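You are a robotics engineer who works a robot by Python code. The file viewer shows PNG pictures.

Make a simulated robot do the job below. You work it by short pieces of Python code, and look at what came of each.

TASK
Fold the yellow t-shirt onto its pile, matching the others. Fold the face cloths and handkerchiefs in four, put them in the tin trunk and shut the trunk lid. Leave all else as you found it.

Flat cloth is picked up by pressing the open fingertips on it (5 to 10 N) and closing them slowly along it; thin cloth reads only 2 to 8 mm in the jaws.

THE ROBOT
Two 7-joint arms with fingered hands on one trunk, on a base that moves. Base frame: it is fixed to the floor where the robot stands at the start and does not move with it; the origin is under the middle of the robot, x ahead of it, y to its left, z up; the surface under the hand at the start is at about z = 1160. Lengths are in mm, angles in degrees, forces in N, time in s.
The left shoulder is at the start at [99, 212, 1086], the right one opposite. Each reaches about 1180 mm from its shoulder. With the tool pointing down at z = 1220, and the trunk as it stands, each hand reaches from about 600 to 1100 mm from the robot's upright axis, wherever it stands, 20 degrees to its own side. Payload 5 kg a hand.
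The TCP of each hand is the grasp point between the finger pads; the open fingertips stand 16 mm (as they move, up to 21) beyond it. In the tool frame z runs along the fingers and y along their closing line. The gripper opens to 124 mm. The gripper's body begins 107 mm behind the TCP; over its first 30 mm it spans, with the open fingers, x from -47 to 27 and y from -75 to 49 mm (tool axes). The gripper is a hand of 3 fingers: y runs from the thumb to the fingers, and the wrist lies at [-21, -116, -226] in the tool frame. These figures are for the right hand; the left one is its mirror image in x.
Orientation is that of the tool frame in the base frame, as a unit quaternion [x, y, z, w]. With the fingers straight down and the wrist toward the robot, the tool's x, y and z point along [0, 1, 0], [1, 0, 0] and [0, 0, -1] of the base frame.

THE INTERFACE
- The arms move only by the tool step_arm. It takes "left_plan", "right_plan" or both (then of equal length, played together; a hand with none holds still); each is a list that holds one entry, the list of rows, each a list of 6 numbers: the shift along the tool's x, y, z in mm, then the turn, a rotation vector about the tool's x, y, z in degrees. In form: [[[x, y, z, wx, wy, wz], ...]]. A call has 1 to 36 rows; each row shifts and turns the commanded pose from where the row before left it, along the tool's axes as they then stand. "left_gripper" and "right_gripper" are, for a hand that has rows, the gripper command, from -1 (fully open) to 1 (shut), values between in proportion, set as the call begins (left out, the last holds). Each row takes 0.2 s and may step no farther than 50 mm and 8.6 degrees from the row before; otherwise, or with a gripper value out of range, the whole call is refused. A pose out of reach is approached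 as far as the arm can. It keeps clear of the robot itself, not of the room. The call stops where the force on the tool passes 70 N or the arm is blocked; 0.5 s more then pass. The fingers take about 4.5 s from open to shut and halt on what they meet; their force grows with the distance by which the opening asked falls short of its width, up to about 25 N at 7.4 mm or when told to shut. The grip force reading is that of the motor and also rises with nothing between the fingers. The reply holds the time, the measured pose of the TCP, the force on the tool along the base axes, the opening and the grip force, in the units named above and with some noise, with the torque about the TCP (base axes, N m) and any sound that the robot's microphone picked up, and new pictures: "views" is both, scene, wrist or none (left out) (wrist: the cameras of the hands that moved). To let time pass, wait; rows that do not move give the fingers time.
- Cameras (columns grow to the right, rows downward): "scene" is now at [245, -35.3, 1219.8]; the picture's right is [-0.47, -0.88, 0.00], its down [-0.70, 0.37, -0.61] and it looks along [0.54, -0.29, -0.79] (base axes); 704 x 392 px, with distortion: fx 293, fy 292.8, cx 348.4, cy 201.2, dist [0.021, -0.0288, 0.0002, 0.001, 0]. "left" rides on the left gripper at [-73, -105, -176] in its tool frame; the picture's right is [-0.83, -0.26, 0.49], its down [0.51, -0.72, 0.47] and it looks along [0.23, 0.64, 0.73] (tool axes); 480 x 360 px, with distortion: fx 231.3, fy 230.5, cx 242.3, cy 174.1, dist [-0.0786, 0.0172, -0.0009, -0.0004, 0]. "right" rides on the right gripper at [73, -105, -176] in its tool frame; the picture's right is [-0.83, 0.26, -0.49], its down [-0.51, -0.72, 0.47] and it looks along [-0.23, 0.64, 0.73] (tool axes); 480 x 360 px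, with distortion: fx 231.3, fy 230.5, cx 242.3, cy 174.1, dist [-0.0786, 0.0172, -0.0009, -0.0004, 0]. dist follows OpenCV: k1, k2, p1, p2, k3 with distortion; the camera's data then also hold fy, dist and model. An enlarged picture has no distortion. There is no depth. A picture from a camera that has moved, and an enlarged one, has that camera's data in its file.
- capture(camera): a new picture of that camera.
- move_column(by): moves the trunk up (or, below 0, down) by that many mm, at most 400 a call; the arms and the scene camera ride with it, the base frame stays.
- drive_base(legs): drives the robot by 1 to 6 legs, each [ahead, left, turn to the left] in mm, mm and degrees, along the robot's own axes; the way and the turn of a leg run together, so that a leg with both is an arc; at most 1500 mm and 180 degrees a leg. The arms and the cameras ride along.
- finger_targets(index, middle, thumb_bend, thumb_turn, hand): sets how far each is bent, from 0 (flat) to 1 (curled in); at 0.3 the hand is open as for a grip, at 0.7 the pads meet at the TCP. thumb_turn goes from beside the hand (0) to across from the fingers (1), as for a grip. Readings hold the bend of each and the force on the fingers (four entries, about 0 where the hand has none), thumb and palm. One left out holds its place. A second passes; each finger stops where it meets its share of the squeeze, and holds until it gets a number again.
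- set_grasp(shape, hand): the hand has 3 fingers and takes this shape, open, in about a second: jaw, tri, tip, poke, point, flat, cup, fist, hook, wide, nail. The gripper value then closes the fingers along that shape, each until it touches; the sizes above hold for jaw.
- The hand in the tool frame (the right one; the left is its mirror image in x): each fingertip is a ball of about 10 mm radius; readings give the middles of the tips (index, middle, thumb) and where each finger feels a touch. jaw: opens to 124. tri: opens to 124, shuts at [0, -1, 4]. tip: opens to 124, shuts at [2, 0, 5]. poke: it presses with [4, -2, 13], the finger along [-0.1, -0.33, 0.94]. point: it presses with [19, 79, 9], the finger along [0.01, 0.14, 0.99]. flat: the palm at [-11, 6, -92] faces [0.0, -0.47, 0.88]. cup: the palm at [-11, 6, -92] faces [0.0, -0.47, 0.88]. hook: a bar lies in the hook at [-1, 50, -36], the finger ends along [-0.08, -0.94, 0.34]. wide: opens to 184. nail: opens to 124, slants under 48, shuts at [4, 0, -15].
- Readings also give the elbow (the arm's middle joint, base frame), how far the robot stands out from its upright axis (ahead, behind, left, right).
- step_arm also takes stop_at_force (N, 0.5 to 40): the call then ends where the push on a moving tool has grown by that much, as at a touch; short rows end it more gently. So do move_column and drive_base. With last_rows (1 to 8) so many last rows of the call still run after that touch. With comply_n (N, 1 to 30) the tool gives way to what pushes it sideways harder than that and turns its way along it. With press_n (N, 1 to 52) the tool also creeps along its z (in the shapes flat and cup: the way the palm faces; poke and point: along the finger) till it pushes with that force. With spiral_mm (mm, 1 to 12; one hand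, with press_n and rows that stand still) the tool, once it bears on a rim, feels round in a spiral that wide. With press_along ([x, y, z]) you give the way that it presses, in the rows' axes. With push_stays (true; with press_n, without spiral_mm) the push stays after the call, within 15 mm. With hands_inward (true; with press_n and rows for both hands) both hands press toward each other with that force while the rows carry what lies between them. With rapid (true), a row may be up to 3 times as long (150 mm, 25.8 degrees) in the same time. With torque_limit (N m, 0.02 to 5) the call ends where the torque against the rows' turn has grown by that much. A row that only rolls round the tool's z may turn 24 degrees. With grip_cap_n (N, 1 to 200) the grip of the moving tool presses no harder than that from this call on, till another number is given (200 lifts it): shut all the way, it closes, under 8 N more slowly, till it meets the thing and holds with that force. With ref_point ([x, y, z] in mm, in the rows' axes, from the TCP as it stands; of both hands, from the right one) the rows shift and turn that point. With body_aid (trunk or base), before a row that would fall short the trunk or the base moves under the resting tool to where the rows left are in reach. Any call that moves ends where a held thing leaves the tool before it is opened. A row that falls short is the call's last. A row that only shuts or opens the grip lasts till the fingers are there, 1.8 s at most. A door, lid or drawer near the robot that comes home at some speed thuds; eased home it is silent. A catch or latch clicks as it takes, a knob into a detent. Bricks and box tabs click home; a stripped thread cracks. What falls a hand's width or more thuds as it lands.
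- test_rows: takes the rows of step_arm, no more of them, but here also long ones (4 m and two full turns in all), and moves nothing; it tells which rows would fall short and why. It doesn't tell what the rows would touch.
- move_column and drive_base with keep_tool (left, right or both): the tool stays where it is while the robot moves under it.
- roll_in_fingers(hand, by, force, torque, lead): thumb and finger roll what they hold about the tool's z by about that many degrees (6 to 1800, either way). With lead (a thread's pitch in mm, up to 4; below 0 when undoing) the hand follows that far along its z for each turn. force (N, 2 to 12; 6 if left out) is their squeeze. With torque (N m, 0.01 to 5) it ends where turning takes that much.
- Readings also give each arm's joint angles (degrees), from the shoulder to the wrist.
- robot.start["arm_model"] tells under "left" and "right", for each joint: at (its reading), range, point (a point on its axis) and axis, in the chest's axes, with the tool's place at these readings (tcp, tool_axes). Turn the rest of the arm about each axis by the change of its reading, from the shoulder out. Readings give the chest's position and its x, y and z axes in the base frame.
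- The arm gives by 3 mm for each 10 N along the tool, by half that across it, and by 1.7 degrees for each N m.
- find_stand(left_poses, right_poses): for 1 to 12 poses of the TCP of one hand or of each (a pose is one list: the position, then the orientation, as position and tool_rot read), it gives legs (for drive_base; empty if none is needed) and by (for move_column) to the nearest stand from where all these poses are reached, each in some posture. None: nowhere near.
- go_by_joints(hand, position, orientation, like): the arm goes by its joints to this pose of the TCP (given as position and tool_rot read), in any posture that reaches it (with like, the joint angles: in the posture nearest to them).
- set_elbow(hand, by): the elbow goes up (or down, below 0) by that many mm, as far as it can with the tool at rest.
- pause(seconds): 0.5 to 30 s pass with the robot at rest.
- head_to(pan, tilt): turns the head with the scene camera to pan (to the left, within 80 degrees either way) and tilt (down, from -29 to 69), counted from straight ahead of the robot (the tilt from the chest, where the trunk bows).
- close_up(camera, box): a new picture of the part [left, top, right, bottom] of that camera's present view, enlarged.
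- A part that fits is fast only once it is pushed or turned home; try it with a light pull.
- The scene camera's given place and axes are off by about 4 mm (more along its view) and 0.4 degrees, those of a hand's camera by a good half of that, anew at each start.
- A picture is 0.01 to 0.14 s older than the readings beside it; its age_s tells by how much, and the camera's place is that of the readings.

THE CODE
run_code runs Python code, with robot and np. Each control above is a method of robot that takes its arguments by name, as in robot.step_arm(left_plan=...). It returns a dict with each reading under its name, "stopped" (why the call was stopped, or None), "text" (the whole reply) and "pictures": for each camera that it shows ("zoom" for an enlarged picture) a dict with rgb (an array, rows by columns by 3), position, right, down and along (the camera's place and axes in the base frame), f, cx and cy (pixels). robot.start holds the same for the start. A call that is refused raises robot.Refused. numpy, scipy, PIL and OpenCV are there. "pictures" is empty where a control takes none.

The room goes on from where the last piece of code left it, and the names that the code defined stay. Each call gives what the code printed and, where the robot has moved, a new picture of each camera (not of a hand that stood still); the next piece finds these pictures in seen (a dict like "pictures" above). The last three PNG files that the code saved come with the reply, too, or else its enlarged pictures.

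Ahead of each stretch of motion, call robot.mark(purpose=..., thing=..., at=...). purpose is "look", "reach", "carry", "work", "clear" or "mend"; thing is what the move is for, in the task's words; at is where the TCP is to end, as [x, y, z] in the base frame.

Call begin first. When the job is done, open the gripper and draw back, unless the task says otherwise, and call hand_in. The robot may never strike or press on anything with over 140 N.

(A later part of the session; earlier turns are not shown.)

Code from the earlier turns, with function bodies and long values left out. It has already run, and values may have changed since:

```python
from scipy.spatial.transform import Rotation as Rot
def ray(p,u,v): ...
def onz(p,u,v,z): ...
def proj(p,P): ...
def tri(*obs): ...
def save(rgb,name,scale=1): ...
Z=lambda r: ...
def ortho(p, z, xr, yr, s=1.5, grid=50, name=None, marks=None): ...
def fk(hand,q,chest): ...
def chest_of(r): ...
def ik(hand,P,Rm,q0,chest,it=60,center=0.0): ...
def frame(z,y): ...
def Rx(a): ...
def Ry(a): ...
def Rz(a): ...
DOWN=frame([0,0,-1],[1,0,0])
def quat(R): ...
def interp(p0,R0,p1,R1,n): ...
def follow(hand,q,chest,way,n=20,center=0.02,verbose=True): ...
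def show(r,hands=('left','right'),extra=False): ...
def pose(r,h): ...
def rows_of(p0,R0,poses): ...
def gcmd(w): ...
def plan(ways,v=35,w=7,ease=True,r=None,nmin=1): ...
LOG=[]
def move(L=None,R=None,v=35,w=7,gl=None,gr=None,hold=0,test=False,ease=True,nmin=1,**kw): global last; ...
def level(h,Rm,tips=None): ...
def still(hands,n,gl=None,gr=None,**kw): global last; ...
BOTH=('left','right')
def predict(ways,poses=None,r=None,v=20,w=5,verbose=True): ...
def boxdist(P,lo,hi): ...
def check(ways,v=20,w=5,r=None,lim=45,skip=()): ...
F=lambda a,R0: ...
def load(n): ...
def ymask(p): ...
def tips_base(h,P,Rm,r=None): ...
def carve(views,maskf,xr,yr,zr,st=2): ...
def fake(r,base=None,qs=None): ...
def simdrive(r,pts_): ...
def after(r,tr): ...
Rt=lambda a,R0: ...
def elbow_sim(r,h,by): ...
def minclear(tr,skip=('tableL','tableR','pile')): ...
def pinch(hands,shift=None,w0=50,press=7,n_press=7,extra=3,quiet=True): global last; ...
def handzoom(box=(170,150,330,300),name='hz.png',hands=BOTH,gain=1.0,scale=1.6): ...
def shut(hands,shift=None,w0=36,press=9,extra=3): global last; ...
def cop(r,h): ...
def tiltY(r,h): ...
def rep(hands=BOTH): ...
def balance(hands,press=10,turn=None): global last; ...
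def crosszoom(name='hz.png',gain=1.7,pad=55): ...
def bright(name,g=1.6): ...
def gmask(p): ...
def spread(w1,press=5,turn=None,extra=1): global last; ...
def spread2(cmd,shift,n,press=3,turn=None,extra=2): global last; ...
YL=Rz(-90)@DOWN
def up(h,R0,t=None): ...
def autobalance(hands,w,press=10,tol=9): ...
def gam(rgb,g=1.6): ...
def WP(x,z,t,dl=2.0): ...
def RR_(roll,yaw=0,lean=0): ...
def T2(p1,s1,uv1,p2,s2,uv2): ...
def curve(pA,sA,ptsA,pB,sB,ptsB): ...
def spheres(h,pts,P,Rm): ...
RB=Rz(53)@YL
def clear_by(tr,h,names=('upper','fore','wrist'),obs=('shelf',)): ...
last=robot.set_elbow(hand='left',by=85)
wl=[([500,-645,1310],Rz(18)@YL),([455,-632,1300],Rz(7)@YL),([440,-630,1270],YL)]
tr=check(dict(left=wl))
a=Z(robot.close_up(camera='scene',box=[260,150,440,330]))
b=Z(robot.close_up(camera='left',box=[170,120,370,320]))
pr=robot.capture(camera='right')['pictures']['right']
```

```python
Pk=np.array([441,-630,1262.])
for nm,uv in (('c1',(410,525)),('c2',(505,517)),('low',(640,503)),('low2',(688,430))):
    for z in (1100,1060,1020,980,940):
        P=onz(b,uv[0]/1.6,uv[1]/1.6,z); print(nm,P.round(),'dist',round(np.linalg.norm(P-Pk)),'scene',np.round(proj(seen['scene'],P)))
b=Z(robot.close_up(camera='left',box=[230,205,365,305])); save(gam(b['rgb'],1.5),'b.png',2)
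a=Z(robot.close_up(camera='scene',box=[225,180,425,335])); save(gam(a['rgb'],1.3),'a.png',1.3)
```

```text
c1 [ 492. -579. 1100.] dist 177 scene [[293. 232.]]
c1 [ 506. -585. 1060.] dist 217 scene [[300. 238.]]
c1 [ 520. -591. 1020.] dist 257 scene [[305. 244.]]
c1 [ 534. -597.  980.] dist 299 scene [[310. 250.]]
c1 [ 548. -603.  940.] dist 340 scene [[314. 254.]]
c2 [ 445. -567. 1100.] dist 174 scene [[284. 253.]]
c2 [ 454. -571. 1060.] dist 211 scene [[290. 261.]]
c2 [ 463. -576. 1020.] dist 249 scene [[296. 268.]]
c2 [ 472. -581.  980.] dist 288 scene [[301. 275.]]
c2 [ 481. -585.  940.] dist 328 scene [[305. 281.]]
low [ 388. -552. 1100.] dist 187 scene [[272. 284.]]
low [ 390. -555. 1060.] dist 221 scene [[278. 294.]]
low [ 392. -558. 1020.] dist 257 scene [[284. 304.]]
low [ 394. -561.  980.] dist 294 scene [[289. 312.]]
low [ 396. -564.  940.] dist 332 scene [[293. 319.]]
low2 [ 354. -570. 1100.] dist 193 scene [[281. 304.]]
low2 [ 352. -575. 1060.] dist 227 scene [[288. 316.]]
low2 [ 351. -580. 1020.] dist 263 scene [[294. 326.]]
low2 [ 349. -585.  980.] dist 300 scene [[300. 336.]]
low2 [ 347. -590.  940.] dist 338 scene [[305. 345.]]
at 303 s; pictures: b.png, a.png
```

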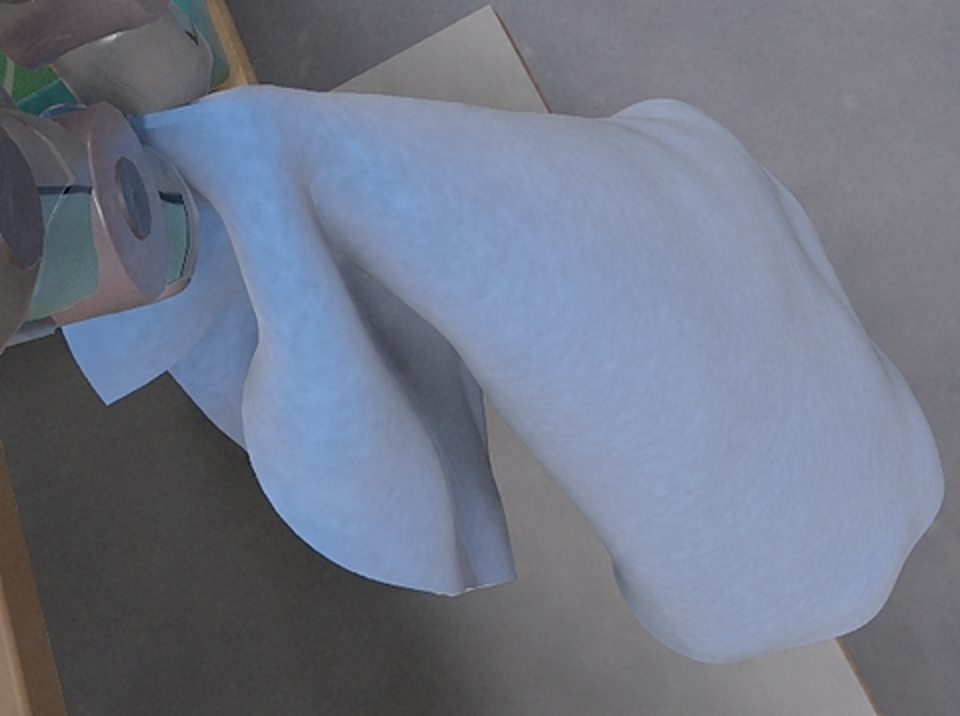

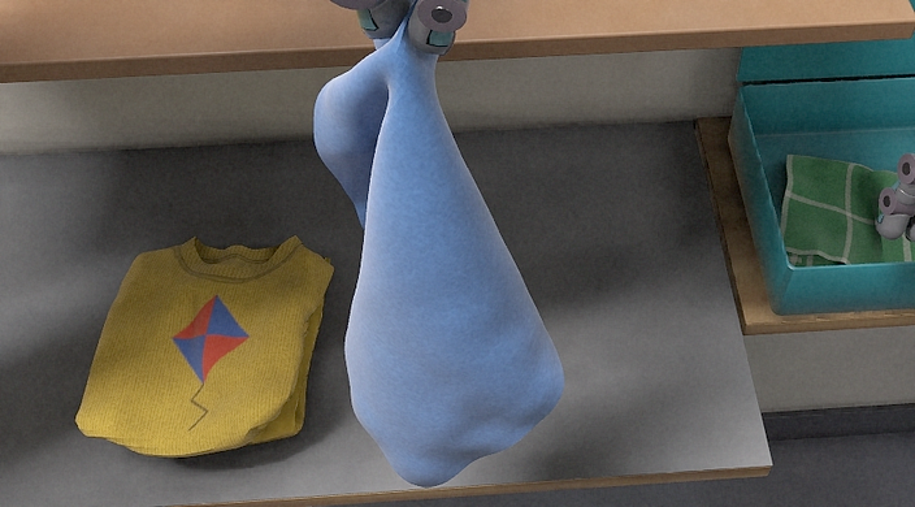

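```python
RLp=Rz(-95)@YL
for RW,Pw in ((Rx(50)@DOWN,[470,-810,1020]),(Rz(20)@Rx(50)@DOWN,[470,-810,1020]),(Rz(20)@Rx(60)@DOWN,[470,-810,1020])):
    wl=[([432,-615,1272],Rz(-48)@YL),([425,-605,1272],RLp)]
    wr=[([478,-880,990],Rot.from_matrix(RW@(Rx(18)@DOWN).T).__pow__(0.5).as_matrix()@Rx(18)@DOWN),(Pw,RW)]
    tr=check(dict(left=wl,right=wr)); print(minclear(tr))
    for t in tr['right'][::5]: print(t[0].round(),t[1][3].round(),t[1][5].round(),t[2].round())
```

```text
left 20 rows; end q [  97.   30.  -66.  115.  135. -113.  -85.] elb [ 463. -232. 1334.] err 0.0 minmargin J6 2 | near: {'shelf': (33, 'fore', 11)}
right 20 rows; end q [ 19.  79. -38. 138.  37. -22.  90.] elb [   84. -1333.  1251.] err 0.0 minmargin J4 6 | near: {'shelf': (41, 'hand', 18)}
  arm-arm (252, 'knuckle', 'cam', 5)
33.27149947826493
[ 23.  86. -40. 135.  37. -39.  75.] [   80. -1343.  1307.] [  368. -1036.  1166.] [ 484. -943.  960.]
[ 23.  85. -40. 136.  39. -34.  78.] [   81. -1342.  1304.] [  365. -1031.  1167.] [ 481. -910.  976.]
[ 22.  84. -39. 137.  39. -29.  82.] [   82. -1341.  1293.] [  361. -1022.  1164.] [ 477. -873.  993.]
[ 21.  81. -38. 137.  38. -24.  87.] [   84. -1337.  1271.] [  357. -1008.  1156.] [ 473. -835. 1010.]
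left 20 rows; end q [  97.   30.  -66.  115.  135. -113.  -85.] elb [ 463. -232. 1334.] err 0.0 minmargin J6 2 | near: {'shelf': (33, 'fore', 11)}
right 20 rows; end q [ 30.  76. -41. 128.  99. -27.  23.] elb [  110. -1325.  1233.] err 0.0 minmargin J4 9 | near: {'shelf': (27, 'hand', 19)}
  arm-arm (257, 'knuckle', 'cam', 2)
26.91693648660445
[ 23.  86. -40. 135.  37. -39.  74.] [   80. -1343.  1307.] [  369. -1037.  1166.] [ 484. -943.  960.]
[ 25.  85. -40. 134.  51. -32.  64.] [   83. -1342.  1302.] [  381. -1041.  1170.] [ 481. -910.  976.]
[ 28.  83. -42. 132.  68. -28.  50.] [   91. -1339.  1285.] [  396. -1040.  1167.] [ 477. -873.  993.]
[ 30.  79. -42. 130.  88. -26.  33.] [  102. -1332.  1258.] [  413. -1033.  1158.] [ 473. -835. 1010.]
left 20 rows; end q [  97.   30.  -66.  115.  135. -113.  -85.] elb [ 463. -232. 1334.] err 0.0 minmargin J6 2 | near: {'shelf': (33, 'fore', 11)}
right 20 rows; end q [ 23.  74. -37. 124. 121. -27.   5.] elb [  100. -1320.  1213.] err 0.0 minmargin J4 9 | near: {'shelf': (40, 'hand', 19)}
  arm-arm (259, 'knuckle', 'cam', 0)
33.27149947826493
[ 23.  86. -40. 135.  38. -39.  74.] [   80. -1343.  1307.] [  369. -1038.  1166.] [ 484. -943.  960.]
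[ 25.  86. -41. 133.  54. -29.  62.] [   82. -1342.  1307.] [  383. -1050.  1164.] [ 481. -910.  976.]
[ 27.  83. -43. 130.  80. -23.  41.] [   88. -1339.  1289.] [  400. -1056.  1153.] [ 477. -873.  993.]
[ 26.  79. -41. 126. 109. -23.  16.] [   97. -1331.  1251.] [  419. -1051.  1132.] [ 473. -835. 1010.]
at 303 s; pictures: none, as the robot has not moved
```

```python
RLp=Rz(-80)@YL; RW=Rz(8)@Rx(52)@DOWN
wl=[([430,-615,1268],Rz(-40)@YL),([420,-605,1265],RLp)]
wr=[([476,-880,990],Rz(4)@Rx(35)@DOWN),([462,-815,1015],RW)]
tr=check(dict(left=wl,right=wr)); print(minclear(tr))
robot.mark(purpose='reach',thing='blue face cloth',at=[440,-700,1015])
move(wl,wr,v=25,w=6.5,hold=4); show(last,BOTH)
a=Z(robot.close_up(camera='scene',box=[225,170,445,345])); save(gam(a['rgb'],1.3),'a.png',1.4)
pr=robot.capture(camera='right')['pictures']['right']; save(gam(pr['rgb'],1.3),'r.png',2)
pl=robot.capture(camera='left')['pictures']['left']; save(gam(pl['rgb'],1.3),'l.png',2)
```

```text
left 17 rows; end q [  87.   29.  -55.  117.  131. -112.  -69.] elb [ 454. -231. 1270.] err 0.0 minmargin J6 3 | near: {'shelf': (33, 'fore', 11)}
right 17 rows; end q [ 26.  81. -45. 133.  68. -15.  58.] elb [   91. -1335.  1268.] err 0.0 minmargin J4 9 | near: {}
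  arm-arm (254, 'knuckle', 'cam', 3)
33.19094978946144
t 306.8 stopped: None
  left pos [419.9, -604.9, 1265.7] F [0.1, 0.1, -0.5] w 0.0 gf 24.8 ff [0.0, 0.0, 0.0, 0.1, 0.0, 0.1]
     q [95.4, 33.4, -65.1, 116.5, 133.4, -105.6, -75.1] elb [448.0, -204.1, 1326.0] tips [[-10.6, 4.0, 5.1], [17.7, -1.0, 2.8], [-0.4, -15.8, 4.8]]
  right pos [461.8, -814.9, 1015.0] F [0.2, 0.0, -0.6] w 58.2 gf 0.0 ff [0.0, 0.0, 0.0, 0.0, 0.0, 0.0]
     q [25.8, 80.8, -44.4, 133.4, 68.2, -14.8, 57.8] elb [91.0, -1334.9, 1267.0] tips [[8.9, 39.2, 5.5], [-16.4, 39.1, 4.8], [0.4, -40.6, 3.9]]
   left_mean force : [0.11, 0.25, -0.41]
   right_mean force : [0.27, 0.17, -0.39]
   left joints allow a turn about the tool's z of : [100.0, -120.0]
   right joints allow a turn about the tool's z of : [130.0, 0.0]
   stops so far : 2
at 308 s; pictures: scene, right, left, a.png, r.png, l.png
```

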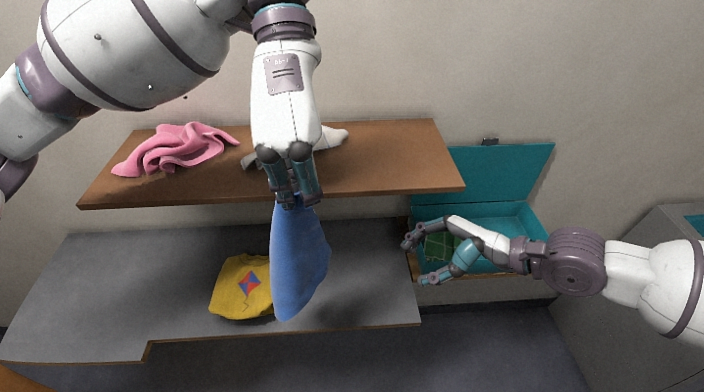

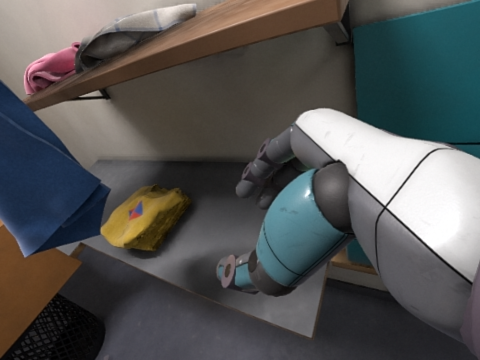

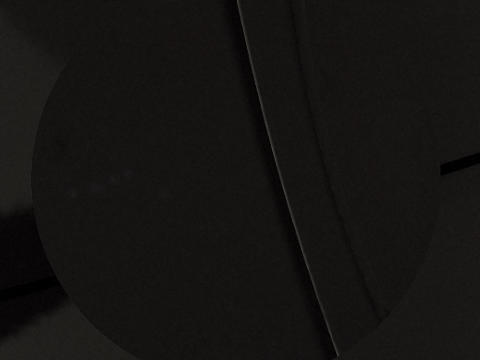

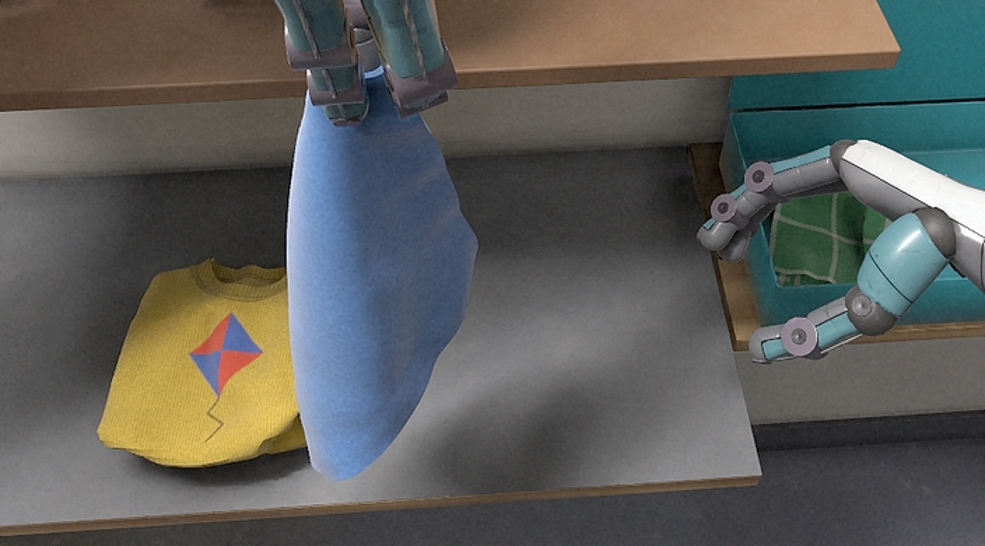

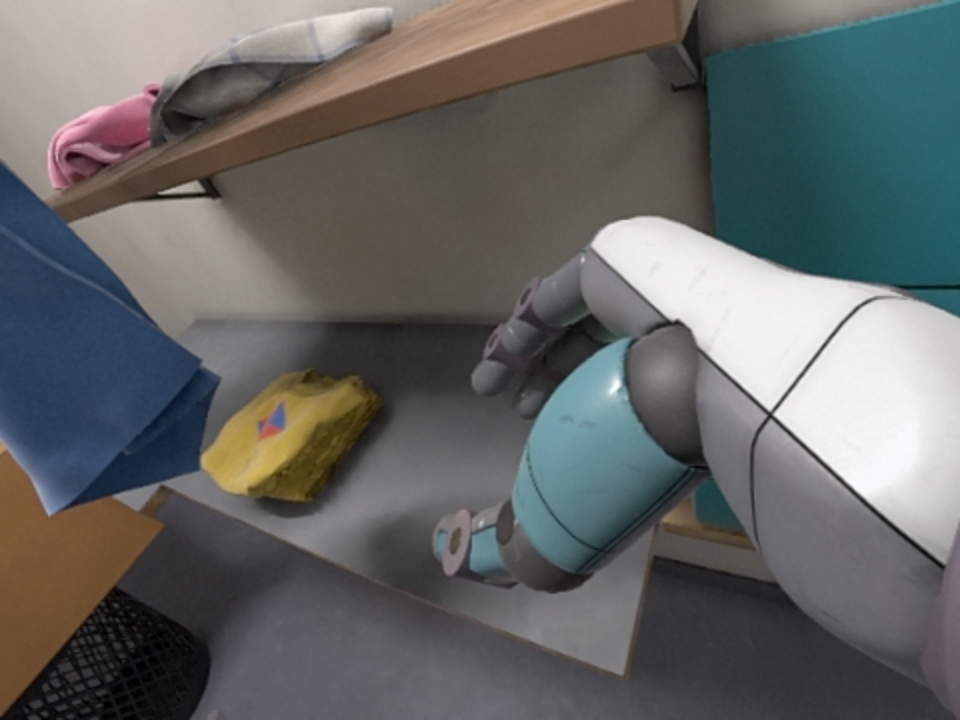

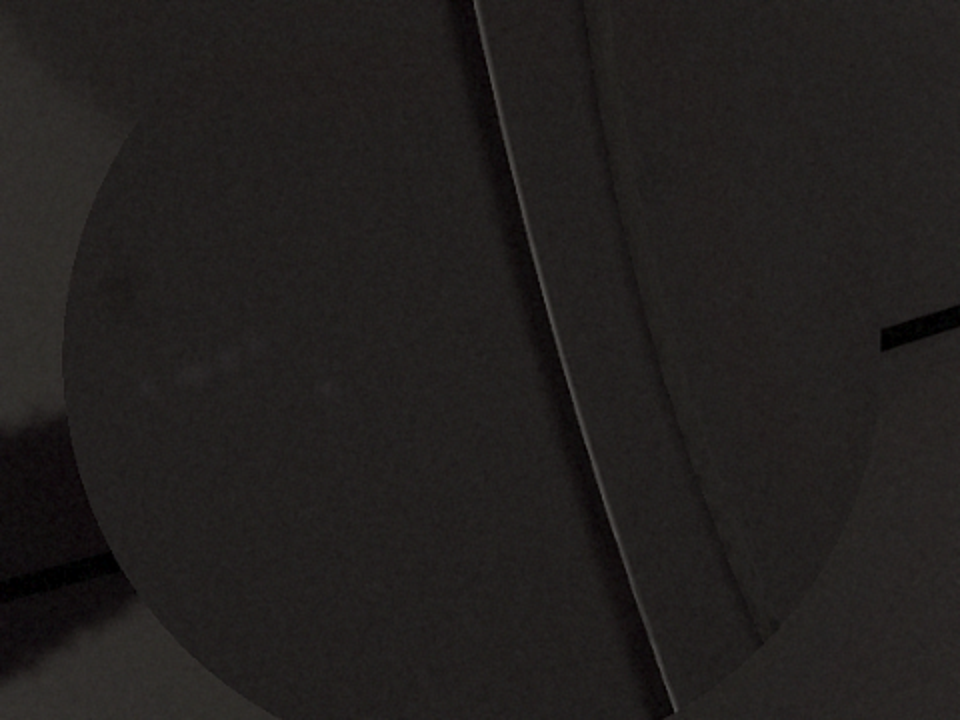

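```python
b=Z(robot.close_up(camera='right',box=[0,80,170,270])); save(gam(b['rgb'],1.9),'b.png',2.4)
a=Z(robot.close_up(camera='scene',box=[255,190,355,325])); save(gam(a['rgb'],1.3),'a.png',2)
print(tri((pr,100,181),(seen['scene'],331,251)), tri((pr,110,188),(seen['scene'],331,251)), tri((pr,25,257),(seen['scene'],284,321)))
```

```text
(array([ 457.3, -646.8, 1072.2]), [5.6, 5.6]) (array([ 462. , -646.7, 1059.4]), [9.0, 9.0]) (array([ 350.2, -566.6, 1040.5]), [2.3, 2.3])
at 308 s; pictures: b.png, a.png
```

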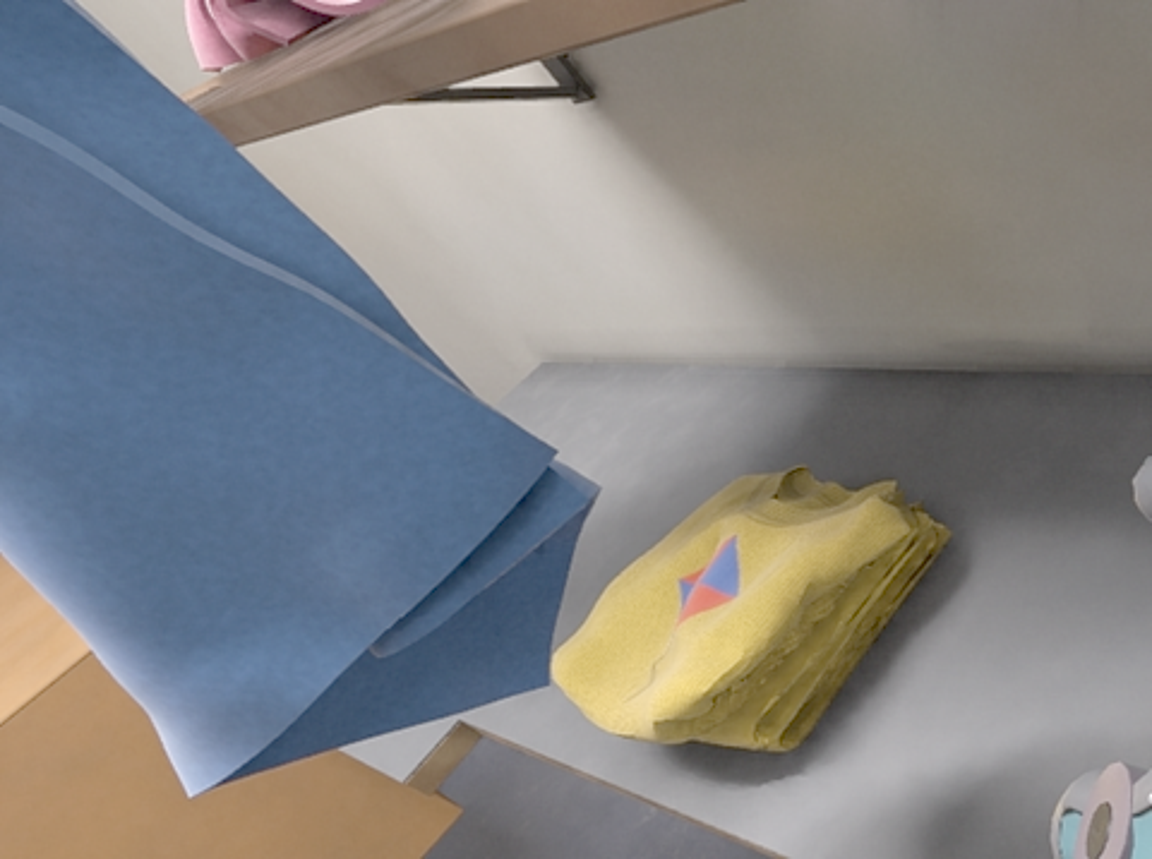

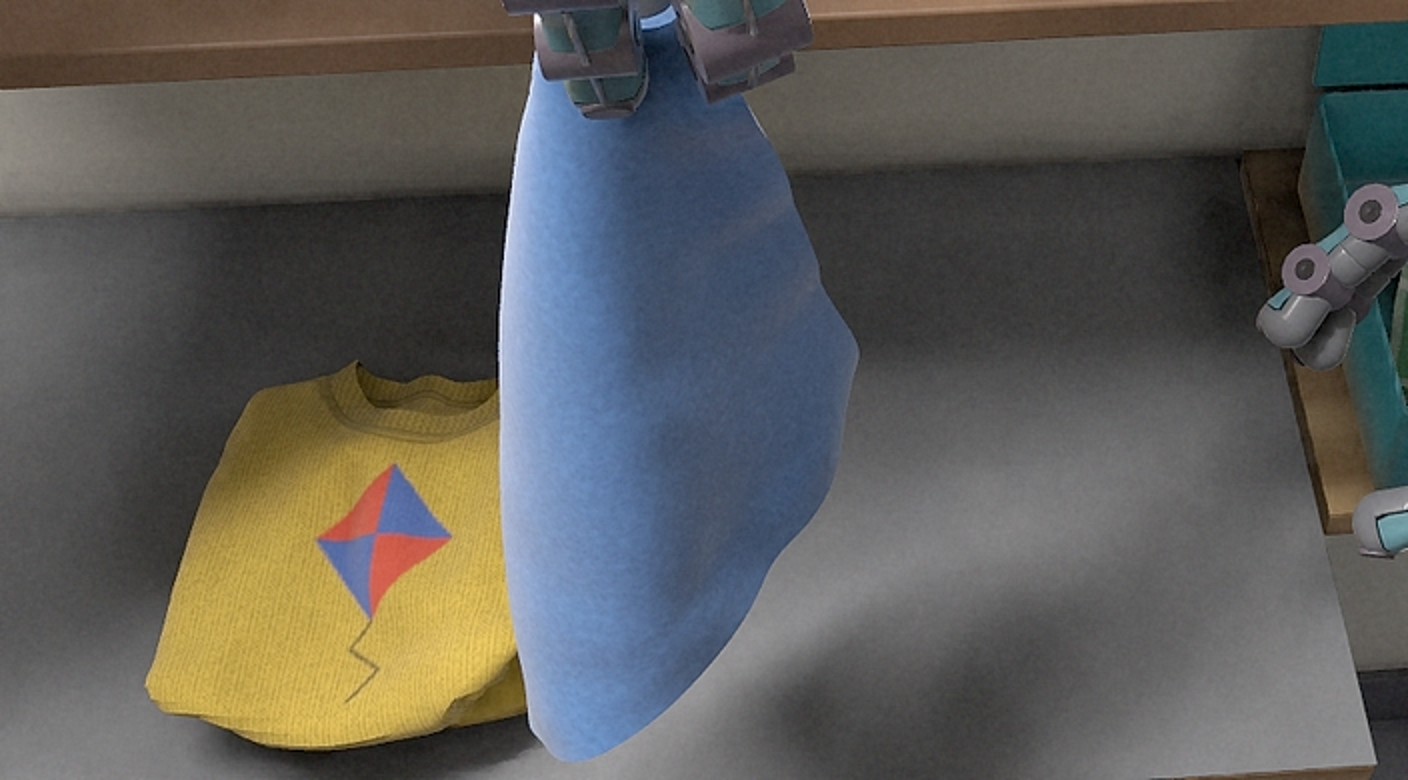

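```python
Pk=np.array([420,-605,1255.])
def along(p,u,v,ys):
    out=[]
    o=np.array(p['position']); d=onz(p,u,v,o[2]-100)-o
    for y in ys:
        P=o+d*(y-o[1])/d[1]; out.append(P); print('   ',P.round(),'dist',round(np.linalg.norm(P-Pk)),'scene zoom',np.round(proj(a,P)*2))
    return out
for nm,uv in (('BL',(556,452)),('FR',(599,487)),('diag',(550,685)),('edge1',(320,292)),('edge2',(0,115)),('fold',(192,797)),('low mid',(372,650))):
    print(nm); along(b,uv[0]/2.4,uv[1]/2.4,(-680,-660,-640,-620,-600,-570))
```

```text
BL
    [ 444. -680. 1082.] dist 190 scene zoom [[962. 384.]]
    [ 450. -660. 1074.] dist 192 scene zoom [[897. 386.]]
    [ 456. -640. 1066.] dist 196 scene zoom [[835. 388.]]
    [ 462. -620. 1057.] dist 202 scene zoom [[774. 390.]]
    [ 468. -600. 1049.] dist 211 scene zoom [[715. 392.]]
    [ 476. -570. 1037.] dist 228 scene zoom [[631. 394.]]
FR
    [ 445. -680. 1068.] dist 203 scene zoom [[962. 407.]]
    [ 451. -660. 1059.] dist 206 scene zoom [[898. 410.]]
    [ 456. -640. 1050.] dist 211 scene zoom [[837. 413.]]
    [ 462. -620. 1041.] dist 219 scene zoom [[778. 417.]]
    [ 468. -600. 1031.] dist 229 scene zoom [[721. 420.]]
    [ 477. -570. 1017.] dist 247 scene zoom [[639. 424.]]
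diag
    [ 403. -680. 1044.] dist 225 scene zoom [[970. 566.]]
    [ 406. -660. 1032.] dist 230 scene zoom [[906. 580.]]
    [ 408. -640. 1021.] dist 237 scene zoom [[843. 593.]]
    [ 411. -620. 1010.] dist 246 scene zoom [[783. 606.]]
    [ 413. -600.  998.] dist 257 scene zoom [[725. 618.]]
    [ 417. -570.  981.] dist 276 scene zoom [[641. 636.]]
edge1
    [ 437. -680. 1137.] dist 141 scene zoom [[964. 296.]]
    [ 442. -660. 1134.] dist 135 scene zoom [[893. 292.]]
    [ 448. -640. 1130.] dist 133 scene zoom [[823. 288.]]
    [ 453. -620. 1126.] dist 134 scene zoom [[755. 284.]]
    [ 458. -600. 1123.] dist 138 scene zoom [[689. 280.]]
    [ 466. -570. 1117.] dist 149 scene zoom [[591. 274.]]
edge2
    [ 426. -680. 1183.] dist 104 scene zoom [[968. 224.]]
    [ 430. -660. 1184.] dist 91 scene zoom [[890. 213.]]
    [ 435. -640. 1184.] dist 81 scene zoom [[812. 204.]]
    [ 439. -620. 1184.] dist 75 scene zoom [[736. 194.]]
    [ 443. -600. 1184.] dist 75 scene zoom [[660. 184.]]
    [ 450. -570. 1184.] dist 84 scene zoom [[547. 169.]]
fold
    [ 356. -680. 1085.] dist 197 scene zoom [[983. 655.]]
    [ 354. -660. 1076.] dist 198 scene zoom [[910. 677.]]
    [ 353. -640. 1068.] dist 201 scene zoom [[838. 699.]]
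    [ 352. -620. 1060.] dist 207 scene zoom [[767. 720.]]
    [ 350. -600. 1052.] dist 214 scene zoom [[698. 741.]]
    [ 348. -570. 1040.] dist 229 scene zoom [[596. 772.]]
low mid
    [ 390. -680. 1080.] dist 193 scene zoom [[974. 547.]]
    [ 392. -660. 1072.] dist 194 scene zoom [[905. 560.]]
    [ 393. -640. 1063.] dist 197 scene zoom [[837. 573.]]
    [ 395. -620. 1055.] dist 202 scene zoom [[771. 586.]]
    [ 396. -600. 1046.] dist 210 scene zoom [[707. 598.]]
    [ 398. -570. 1034.] dist 225 scene zoom [[614. 616.]]
at 308 s; pictures: none, as the robot has not moved
```

```python
for dz,psi,th in ((-90,52,68),(-90,45,65),(-110,58,70),(-70,45,72)):
    RG=Rz(psi)@Rx(th)@DOWN
    G=np.array([455,-645,1068+dz])+np.array([-17,5,22]); pre=G-55*RG[:,2]
    wl=[([420,-605,1265+dz*0.6],RLp),([420,-605,1265+dz],RLp),([420,-605,1265+dz],RLp)]
    Rm_=Rz((psi+8)/2)@Rx((th+52)/2)@DOWN
    wr=[((np.array([462,-815,1015])+pre)/2+[10,0,0],Rm_),(pre,RG),(G,RG)]
    print(dz,psi,th,pre.round()); tr=check(dict(left=wl,right=wr))
```

```text
-90 52 68 [ 478. -671. 1021.]
left 14 rows; end q [  88.   35.  -68.  119.  124. -103.  -79.] elb [ 434. -195. 1272.] err 0.0 minmargin J6 10 | near: {}
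right 14 rows; end q [ 43.  47. -53. 111. 119. -54.   2.] elb [  240. -1193.  1071.] err 0.0 minmargin J4 11 | near: {'shelf': (-17, 'cam', 9)}
  arm-arm (138, 'thumbtip', 'hand', 13)
-90 45 65 [ 473. -675. 1023.]
left 12 rows; end q [  88.   35.  -68.  119.  124. -103.  -79.] elb [ 434. -195. 1272.] err 0.0 minmargin J6 10 | near: {}
right 12 rows; end q [ 42.  50. -54. 116. 113. -46.   8.] elb [  223. -1213.  1083.] err 0.0 minmargin J4 11 | near: {'shelf': (-16, 'wrist', 7)}
  arm-arm (135, 'thumbtip', 'hand', 11)
-110 58 70 [ 482. -667.  999.]
left 15 rows; end q [  86.   35.  -69.  119.  122. -103.  -80.] elb [ 430. -193. 1261.] err 0.0 minmargin J6 10 | near: {}
right 15 rows; end q [ 44.  43. -54. 105. 122. -61.  -3.] elb [  254. -1172.  1058.] err 0.0 minmargin J4 12 | near: {'shelf': (-20, 'cam', 9), 'bracketR': (21, 'wrist', 10)}
  arm-arm (139, 'thumbtip', 'hand', 14)
-70 45 72 [ 475. -677. 1037.]
left 13 rows; end q [  90.   34.  -68.  118.  126. -104.  -78.] elb [ 438. -197. 1284.] err 0.0 minmargin J6 10 | near: {}
right 13 rows; end q [ 40.  49. -52. 115. 120. -47.   6.] elb [  219. -1210.  1076.] err 0.0 minmargin J4 11 | near: {'shelf': (-2, 'wrist', 9)}
  arm-arm (144, 'thumbtip', 'knuckle', 11)
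at 308 s; pictures: none, as the robot has not moved
```

```python
for dz,dx,psi,th in ((-140,0,50,70),(-130,-10,48,72),(-140,-15,52,70)):
    RG=Rz(psi)@Rx(th)@DOWN
    G=np.array([455+dx,-645,1068+dz])+np.array([-17,5,22]); pre=G-55*RG[:,2]
    wl=[([420+dx,-605,1265+dz*0.6],RLp),([420+dx,-605,1265+dz],RLp),([420+dx,-605,1265+dz],RLp)]
    Rm_=Rz((psi+8)/2-5)@Rx((th+52)/2+3)@DOWN
    wr=[((np.array([462,-815,1015])+pre)/2+[5,0,-18],Rm_),(pre,RG),(G,RG)]
    print(dz,psi,th,pre.round()); tr=check(dict(left=wl,right=wr))
```

```text
-140 50 70 [ 478. -673.  969.]
left 14 rows; end q [  84.   35.  -71.  119.  119. -102.  -82.] elb [ 425. -191. 1245.] err 0.0 minmargin J6 10 | near: {}
right 14 rows; end q [ 39.  45. -54. 107. 120. -53.  -3.] elb [  223. -1185.  1051.] err 0.0 minmargin J4 12 | near: {'shelf': (16, 'cam', 9)}
  arm-arm (141, 'thumbtip', 'hand', 13)
-130 48 72 [ 467. -675.  977.]
left 13 rows; end q [  85.   36.  -70.  120.  120. -102.  -80.] elb [ 425. -190. 1249.] err 0.0 minmargin J6 10 | near: {}
right 13 rows; end q [ 37.  47. -53. 109. 121. -51.  -2.] elb [  210. -1193.  1052.] err 0.0 minmargin J4 12 | near: {'shelf': (19, 'cam', 8)}
  arm-arm (143, 'thumbtip', 'knuckle', 12)
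-140 52 70 [ 464. -672.  969.]
left 14 rows; end q [  84.   36.  -71.  121.  119. -101.  -80.] elb [ 422. -188. 1244.] err 0.0 minmargin J6 10 | near: {}
right 14 rows; end q [ 39.  45. -54. 108. 120. -54.  -4.] elb [  221. -1186.  1051.] err 0.0 minmargin J4 12 | near: {'shelf': (19, 'cam', 9)}
  arm-arm (141, 'thumbtip', 'hand', 13)
at 308 s; pictures: none, as the robot has not moved
```

```python
dz,dx,psi,th=-140,-20,50,72
RG=Rz(psi)@Rx(th)@DOWN
G=np.array([455+dx,-645,1068+dz])+np.array([-17,5,22]); pre=G-75*RG[:,2]
wl=[([420+dx*0.6,-605,1265+dz*0.6],RLp),([420+dx,-605,1265+dz],RLp)]
Rm_=Rz((psi+8)/2-5)@Rx((th+52)/2+3)@DOWN
wr=[((np.array([462,-815,1015])+pre)/2+[0,0,-18],Rm_),(pre,RG)]
tr=check(dict(left=wl,right=wr)); mc=minclear(tr); print(mc,pre)
if mc>15:
    robot.mark(purpose='reach',thing='blue face cloth',at=[round(v) for v in G])
    move(wl,wr,v=24,w=6,gr=gcmd(46),hold=2); show(last,BOTH)
    b2=Z(robot.close_up(camera='right',box=[70,90,330,320])); save(gam(b2['rgb'],1.7),'b.png',2.2)
    a2=Z(robot.close_up(camera='scene',box=[265,230,405,370])); save(gam(a2['rgb'],1.3),'a.png',1.6)
```

```text
left 11 rows; end q [  84.   36.  -71.  122.  119. -101.  -80.] elb [ 422. -187. 1243.] err 0.0 minmargin J6 10 | near: {}
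right 11 rows; end q [ 41.  47. -50. 103. 126. -59.  -6.] elb [  227. -1197.  1066.] err 0.0 minmargin J4 12 | near: {'shelf': (17, 'cam', 10)}
  arm-arm (152, 'thumbtip', 'fingers', 10)
17.469611246354667 [ 472.6 -685.8  973.2]
t 310.8 stopped: None
  left pos [399.7, -605.2, 1124.9] F [0.0, 0.3, -0.4] w 0.0 gf 24.7 ff [0.1, 0.1, 0.1, 0.0, 0.0, 0.1]
     q [84.8, 36.3, -72.0, 121.8, 119.9, -99.6, -80.3] elb [421.9, -184.8, 1250.9] tips [[-10.6, 4.0, 5.1], [17.7, -1.0, 2.8], [-0.4, -15.8, 4.8]]
  right pos [472.7, -686.3, 973.5] F [0.3, -0.1, -0.3] w 45.5 gf 0.0 ff [0.0, 0.0, 0.1, 0.1, 0.0, 0.1]
     q [39.8, 46.4, -48.9, 102.9, 125.3, -59.8, -5.1] elb [224.9, -1194.1, 1061.0] tips [[8.6, 31.0, 5.4], [-15.0, 33.3, 5.2], [0.4, -33.9, 4.6]]
   left_mean force : [0.02, 0.21, -0.44]
   right_mean force : [0.4, 0.05, -0.36]
   left joints allow a turn about the tool's z of : [110.0, -90.0]
   right joints allow a turn about the tool's z of : [200.0, -140.0]
   stops so far : 2
at 312 s; pictures: scene, right, left, b.png, a.png
```

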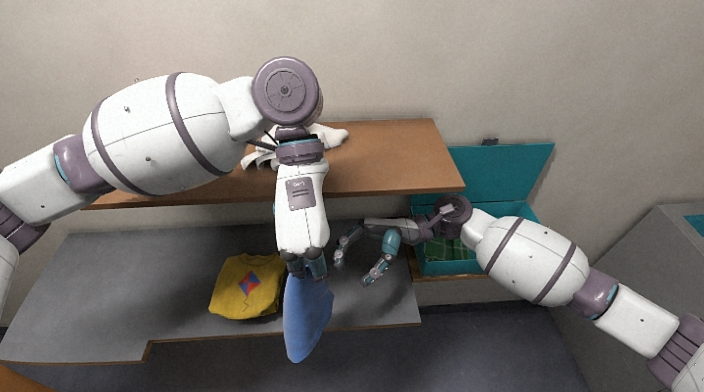

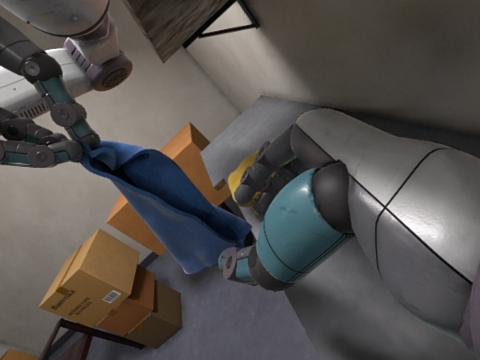

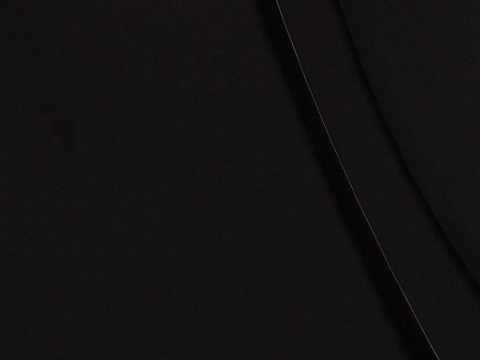

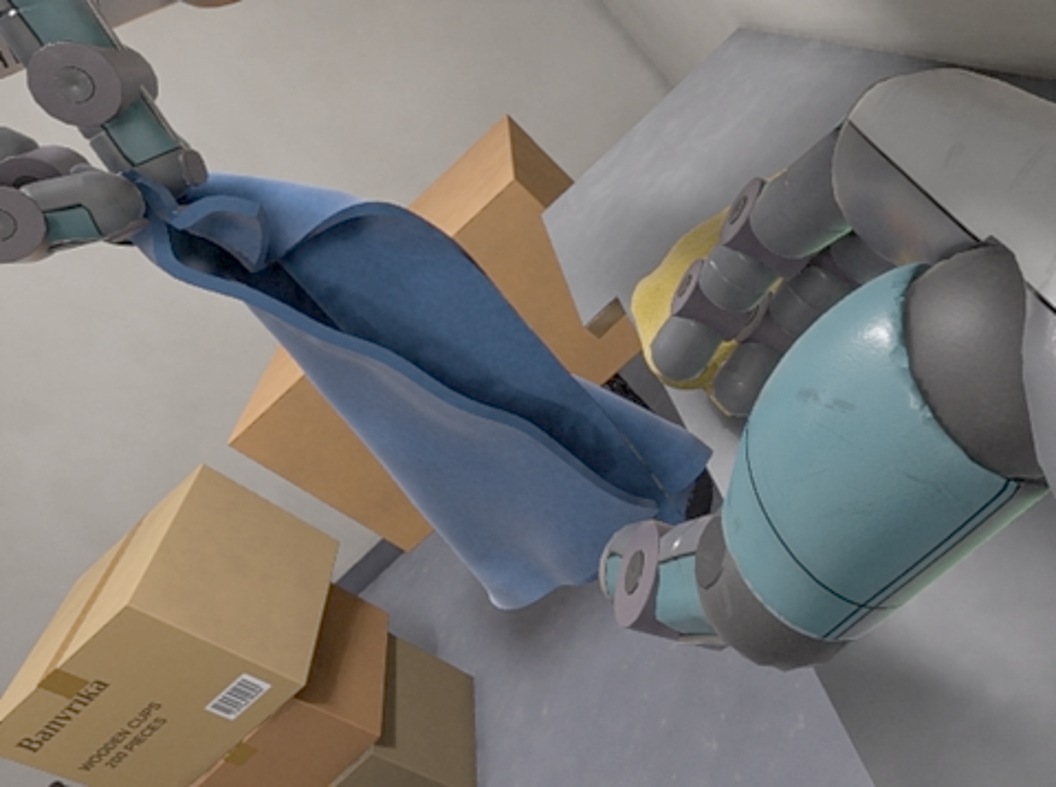

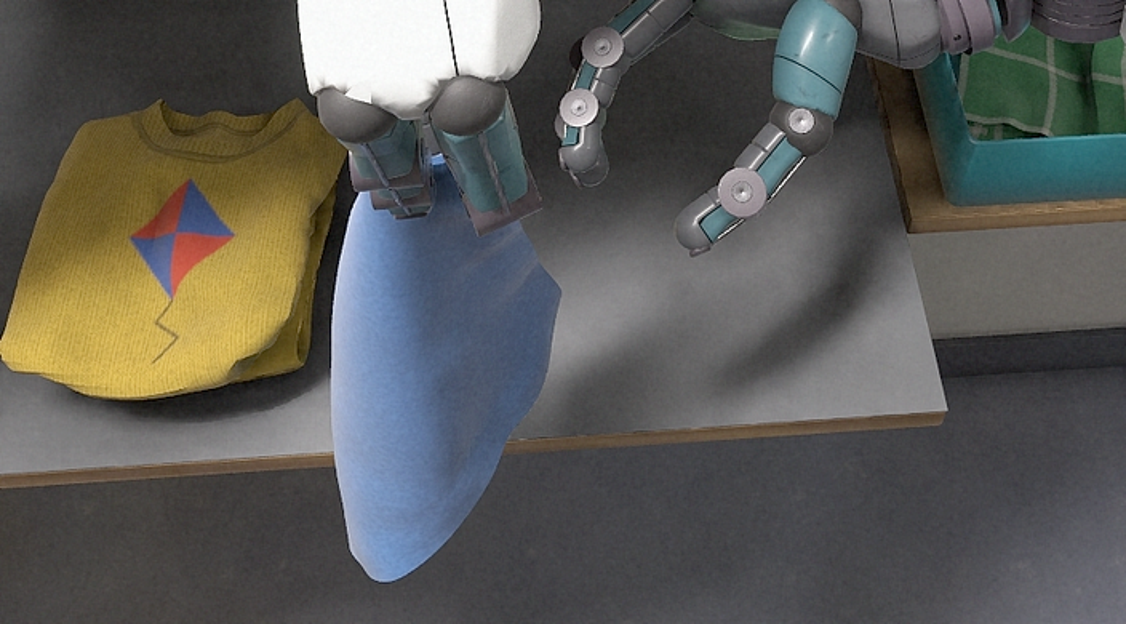

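```python
def shifted(p,d): q=dict(p); q['position']=np.array(p['position'])+np.array(d); return q
bs=shifted(b,[-20.2,-0.3,-140.8])
b3=Z(robot.close_up(camera='right',box=[180,185,270,265])); save(gam(b3['rgb'],2.2),'b.png',2.2)
print('BL',T2(bs,2.4,(556,452),b2,2.2,(656,507)))
print('2nd',T2(bs,2.4,(599,487),b2,2.2,(712,455)),T2(bs,2.4,(599,487),b2,2.2,(668,500)))
print('fold',T2(bs,2.4,(192,797),b2,2.2,(497,606)))
c1=curve(bs,2.4,[(0,115),(200,235),(320,292),(460,387)],b2,2.2,[(150,255),(240,292),(330,335),(420,380),(520,425),(600,485),(656,507)])
print('silhouette behind'); c2=curve(bs,2.4,[(80,0),(240,150),(370,280),(470,390)],b2,2.2,[(300,245),(370,205),(440,232),(510,310),(570,380),(630,450),(668,500)])
```

```text
BL (array([ 436., -639.,  925.]), 0.7)
2nd (array([ 452., -586.,  884.]), 0.6) (array([ 437., -626.,  908.]), 5.6)
fold (array([ 329., -582.,  903.]), 1.3)
(0, 115) [ 416. -633. 1043.] 0.3
(200, 235) [ 422. -633. 1010.] 0.4
(320, 292) [ 428. -636.  989.] 0.4
(460, 387) [ 431. -643.  955.] 0.4
silhouette behind
(80, 0) [ 451. -604. 1055.] 0.0
(240, 150) [ 449. -606. 1017.] 0.1
(370, 280) [ 445. -613.  980.] 0.2
(470, 390) [ 440. -616.  944.] 0.2
at 312 s; pictures: b.png
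```

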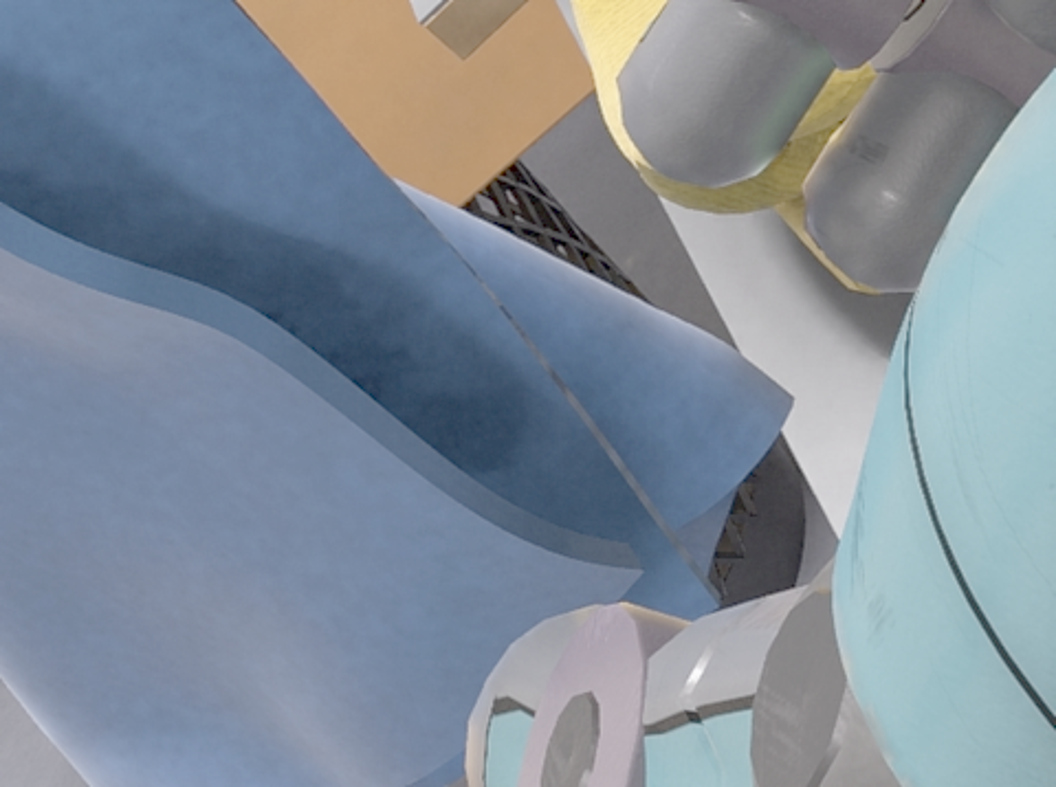

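```python
wr=[([447,-661,957],RG),([423,-657.5,952],RG),([399,-654,951],RG)]
tr=check(dict(right=wr)); print(minclear(tr))
move(R=wr,v=[20,12,10],w=5,hold=1); show(last,['right'])
b3=Z(robot.close_up(camera='right',box=[130,130,310,300])); save(gam(b3['rgb'],2.0),'b.png',2.2)
a2=Z(robot.close_up(camera='scene',box=[280,250,390,350])); save(gam(a2['rgb'],1.3),'a.png',1.5)
```

```text
right 6 rows; end q [ 34.  48. -51. 111. 121. -52.  -4.] elb [  190. -1203.  1052.] err 0.0 minmargin J4 33 | near: {'shelf': (23, 'cam', 0)}
  arm-arm (140, 'thumbtip', 'knuckle', 5)
22.608529263156846
t 314.6 stopped: None
  right pos [399.1, -653.4, 950.9] F [0.3, 0.0, -0.4] w 45.5 gf 0.0 ff [0.1, 0.0, 0.0, 0.1, 0.0, 0.0]
     q [33.9, 47.9, -51.4, 110.9, 121.1, -52.3, -4.3] elb [189.1, -1202.2, 1052.1] tips [[8.6, 31.0, 5.4], [-15.0, 33.3, 5.2], [0.4, -33.9, 4.6]]
   right joints allow a turn about the tool's z of : [200.0, -160.0]
   stops so far : 2
at 315 s; pictures: scene, right, b.png, a.png
```

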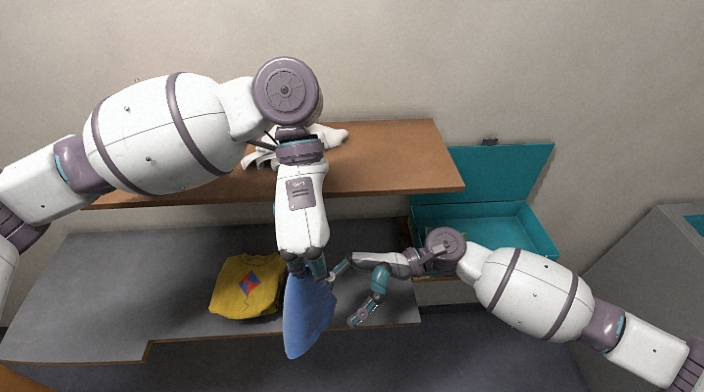

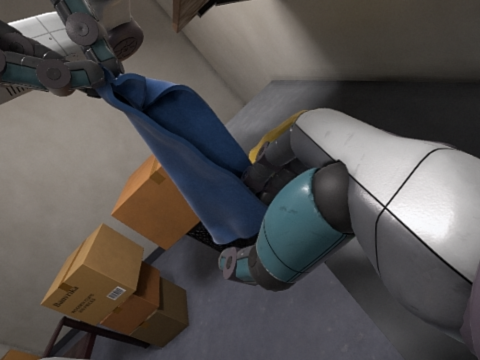

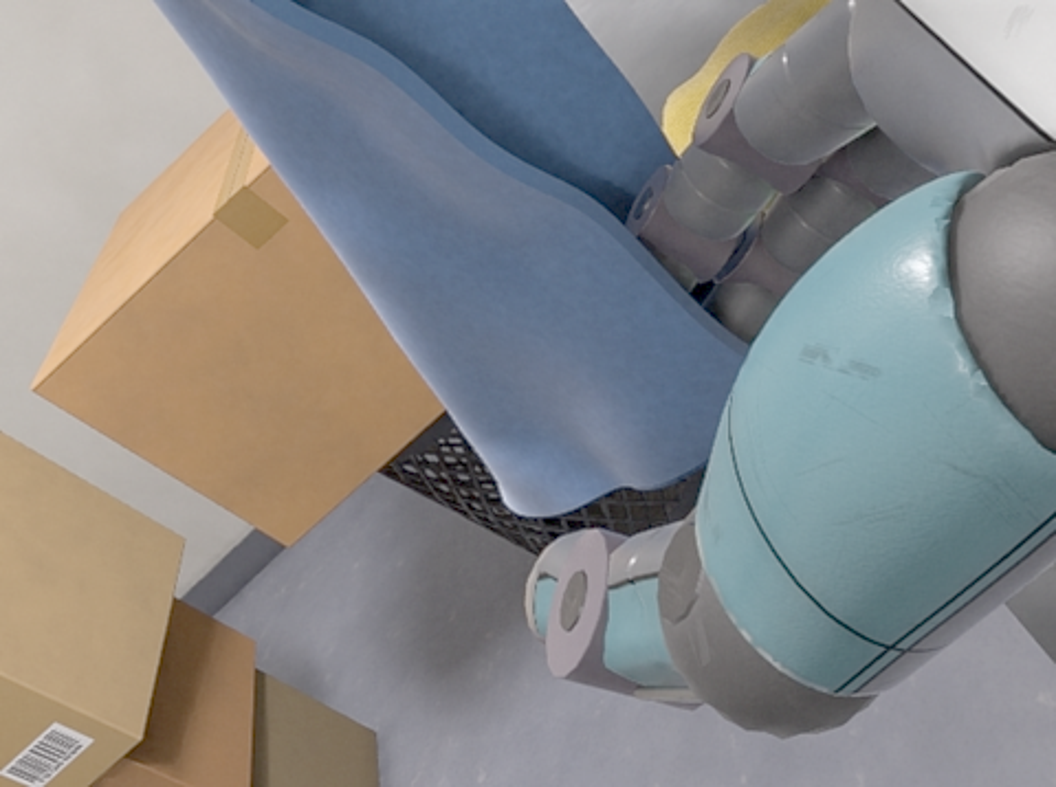

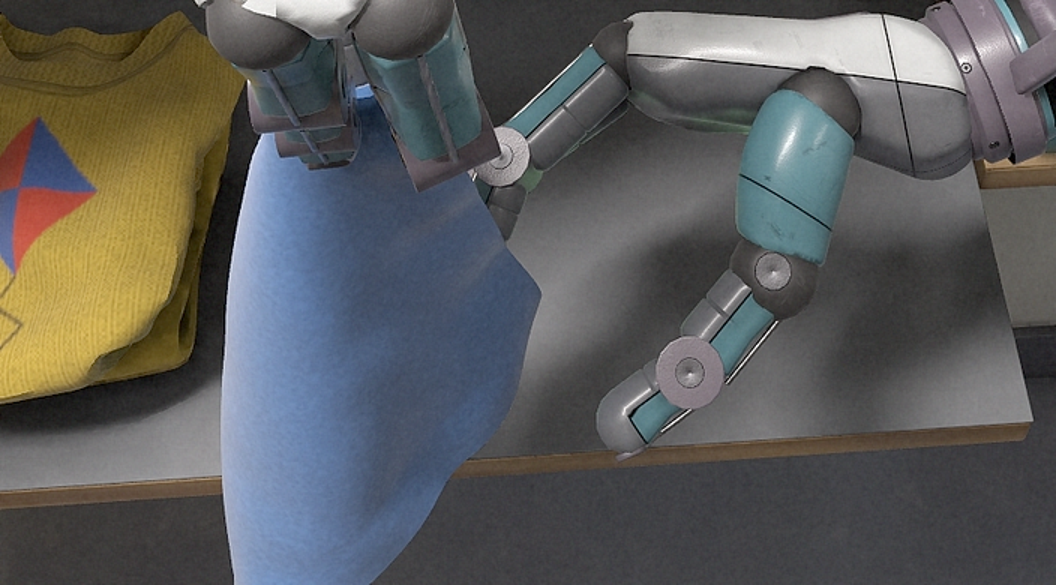

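```python
last=robot.step_arm(right_plan=[[[0,2.0,0.3,0,0,0]]*9+[[0]*6]*3],right_gripper=1); LOG.append(last); show(last,['right'])
b3=Z(robot.close_up(camera='right',box=[130,130,310,300])); save(gam(b3['rgb'],2.0),'b.png',2.0)
```

```text
t 317.7 stopped: None
  right pos [408.5, -638.7, 950.4] F [0.6, 0.1, 0.7] w 0.0 gf 25.1 ff [0.1, 0.1, 0.0, 0.1, 0.0, 0.0]
     q [35.2, 45.9, -52.1, 109.7, 120.0, -52.2, -3.0] elb [200.0, -1190.0, 1043.8] tips [[15.7, 3.6, 4.6], [-15.7, 3.1, 4.9], [1.1, -8.3, 3.3]]
   left_mean force : [-0.02, 0.25, -0.62]
   right_mean force : [0.41, -0.06, 0.18]
   right joints allow a turn about the tool's z of : [200.0, -160.0]
   stops so far : 2
at 318 s; pictures: scene, right, b.png
```

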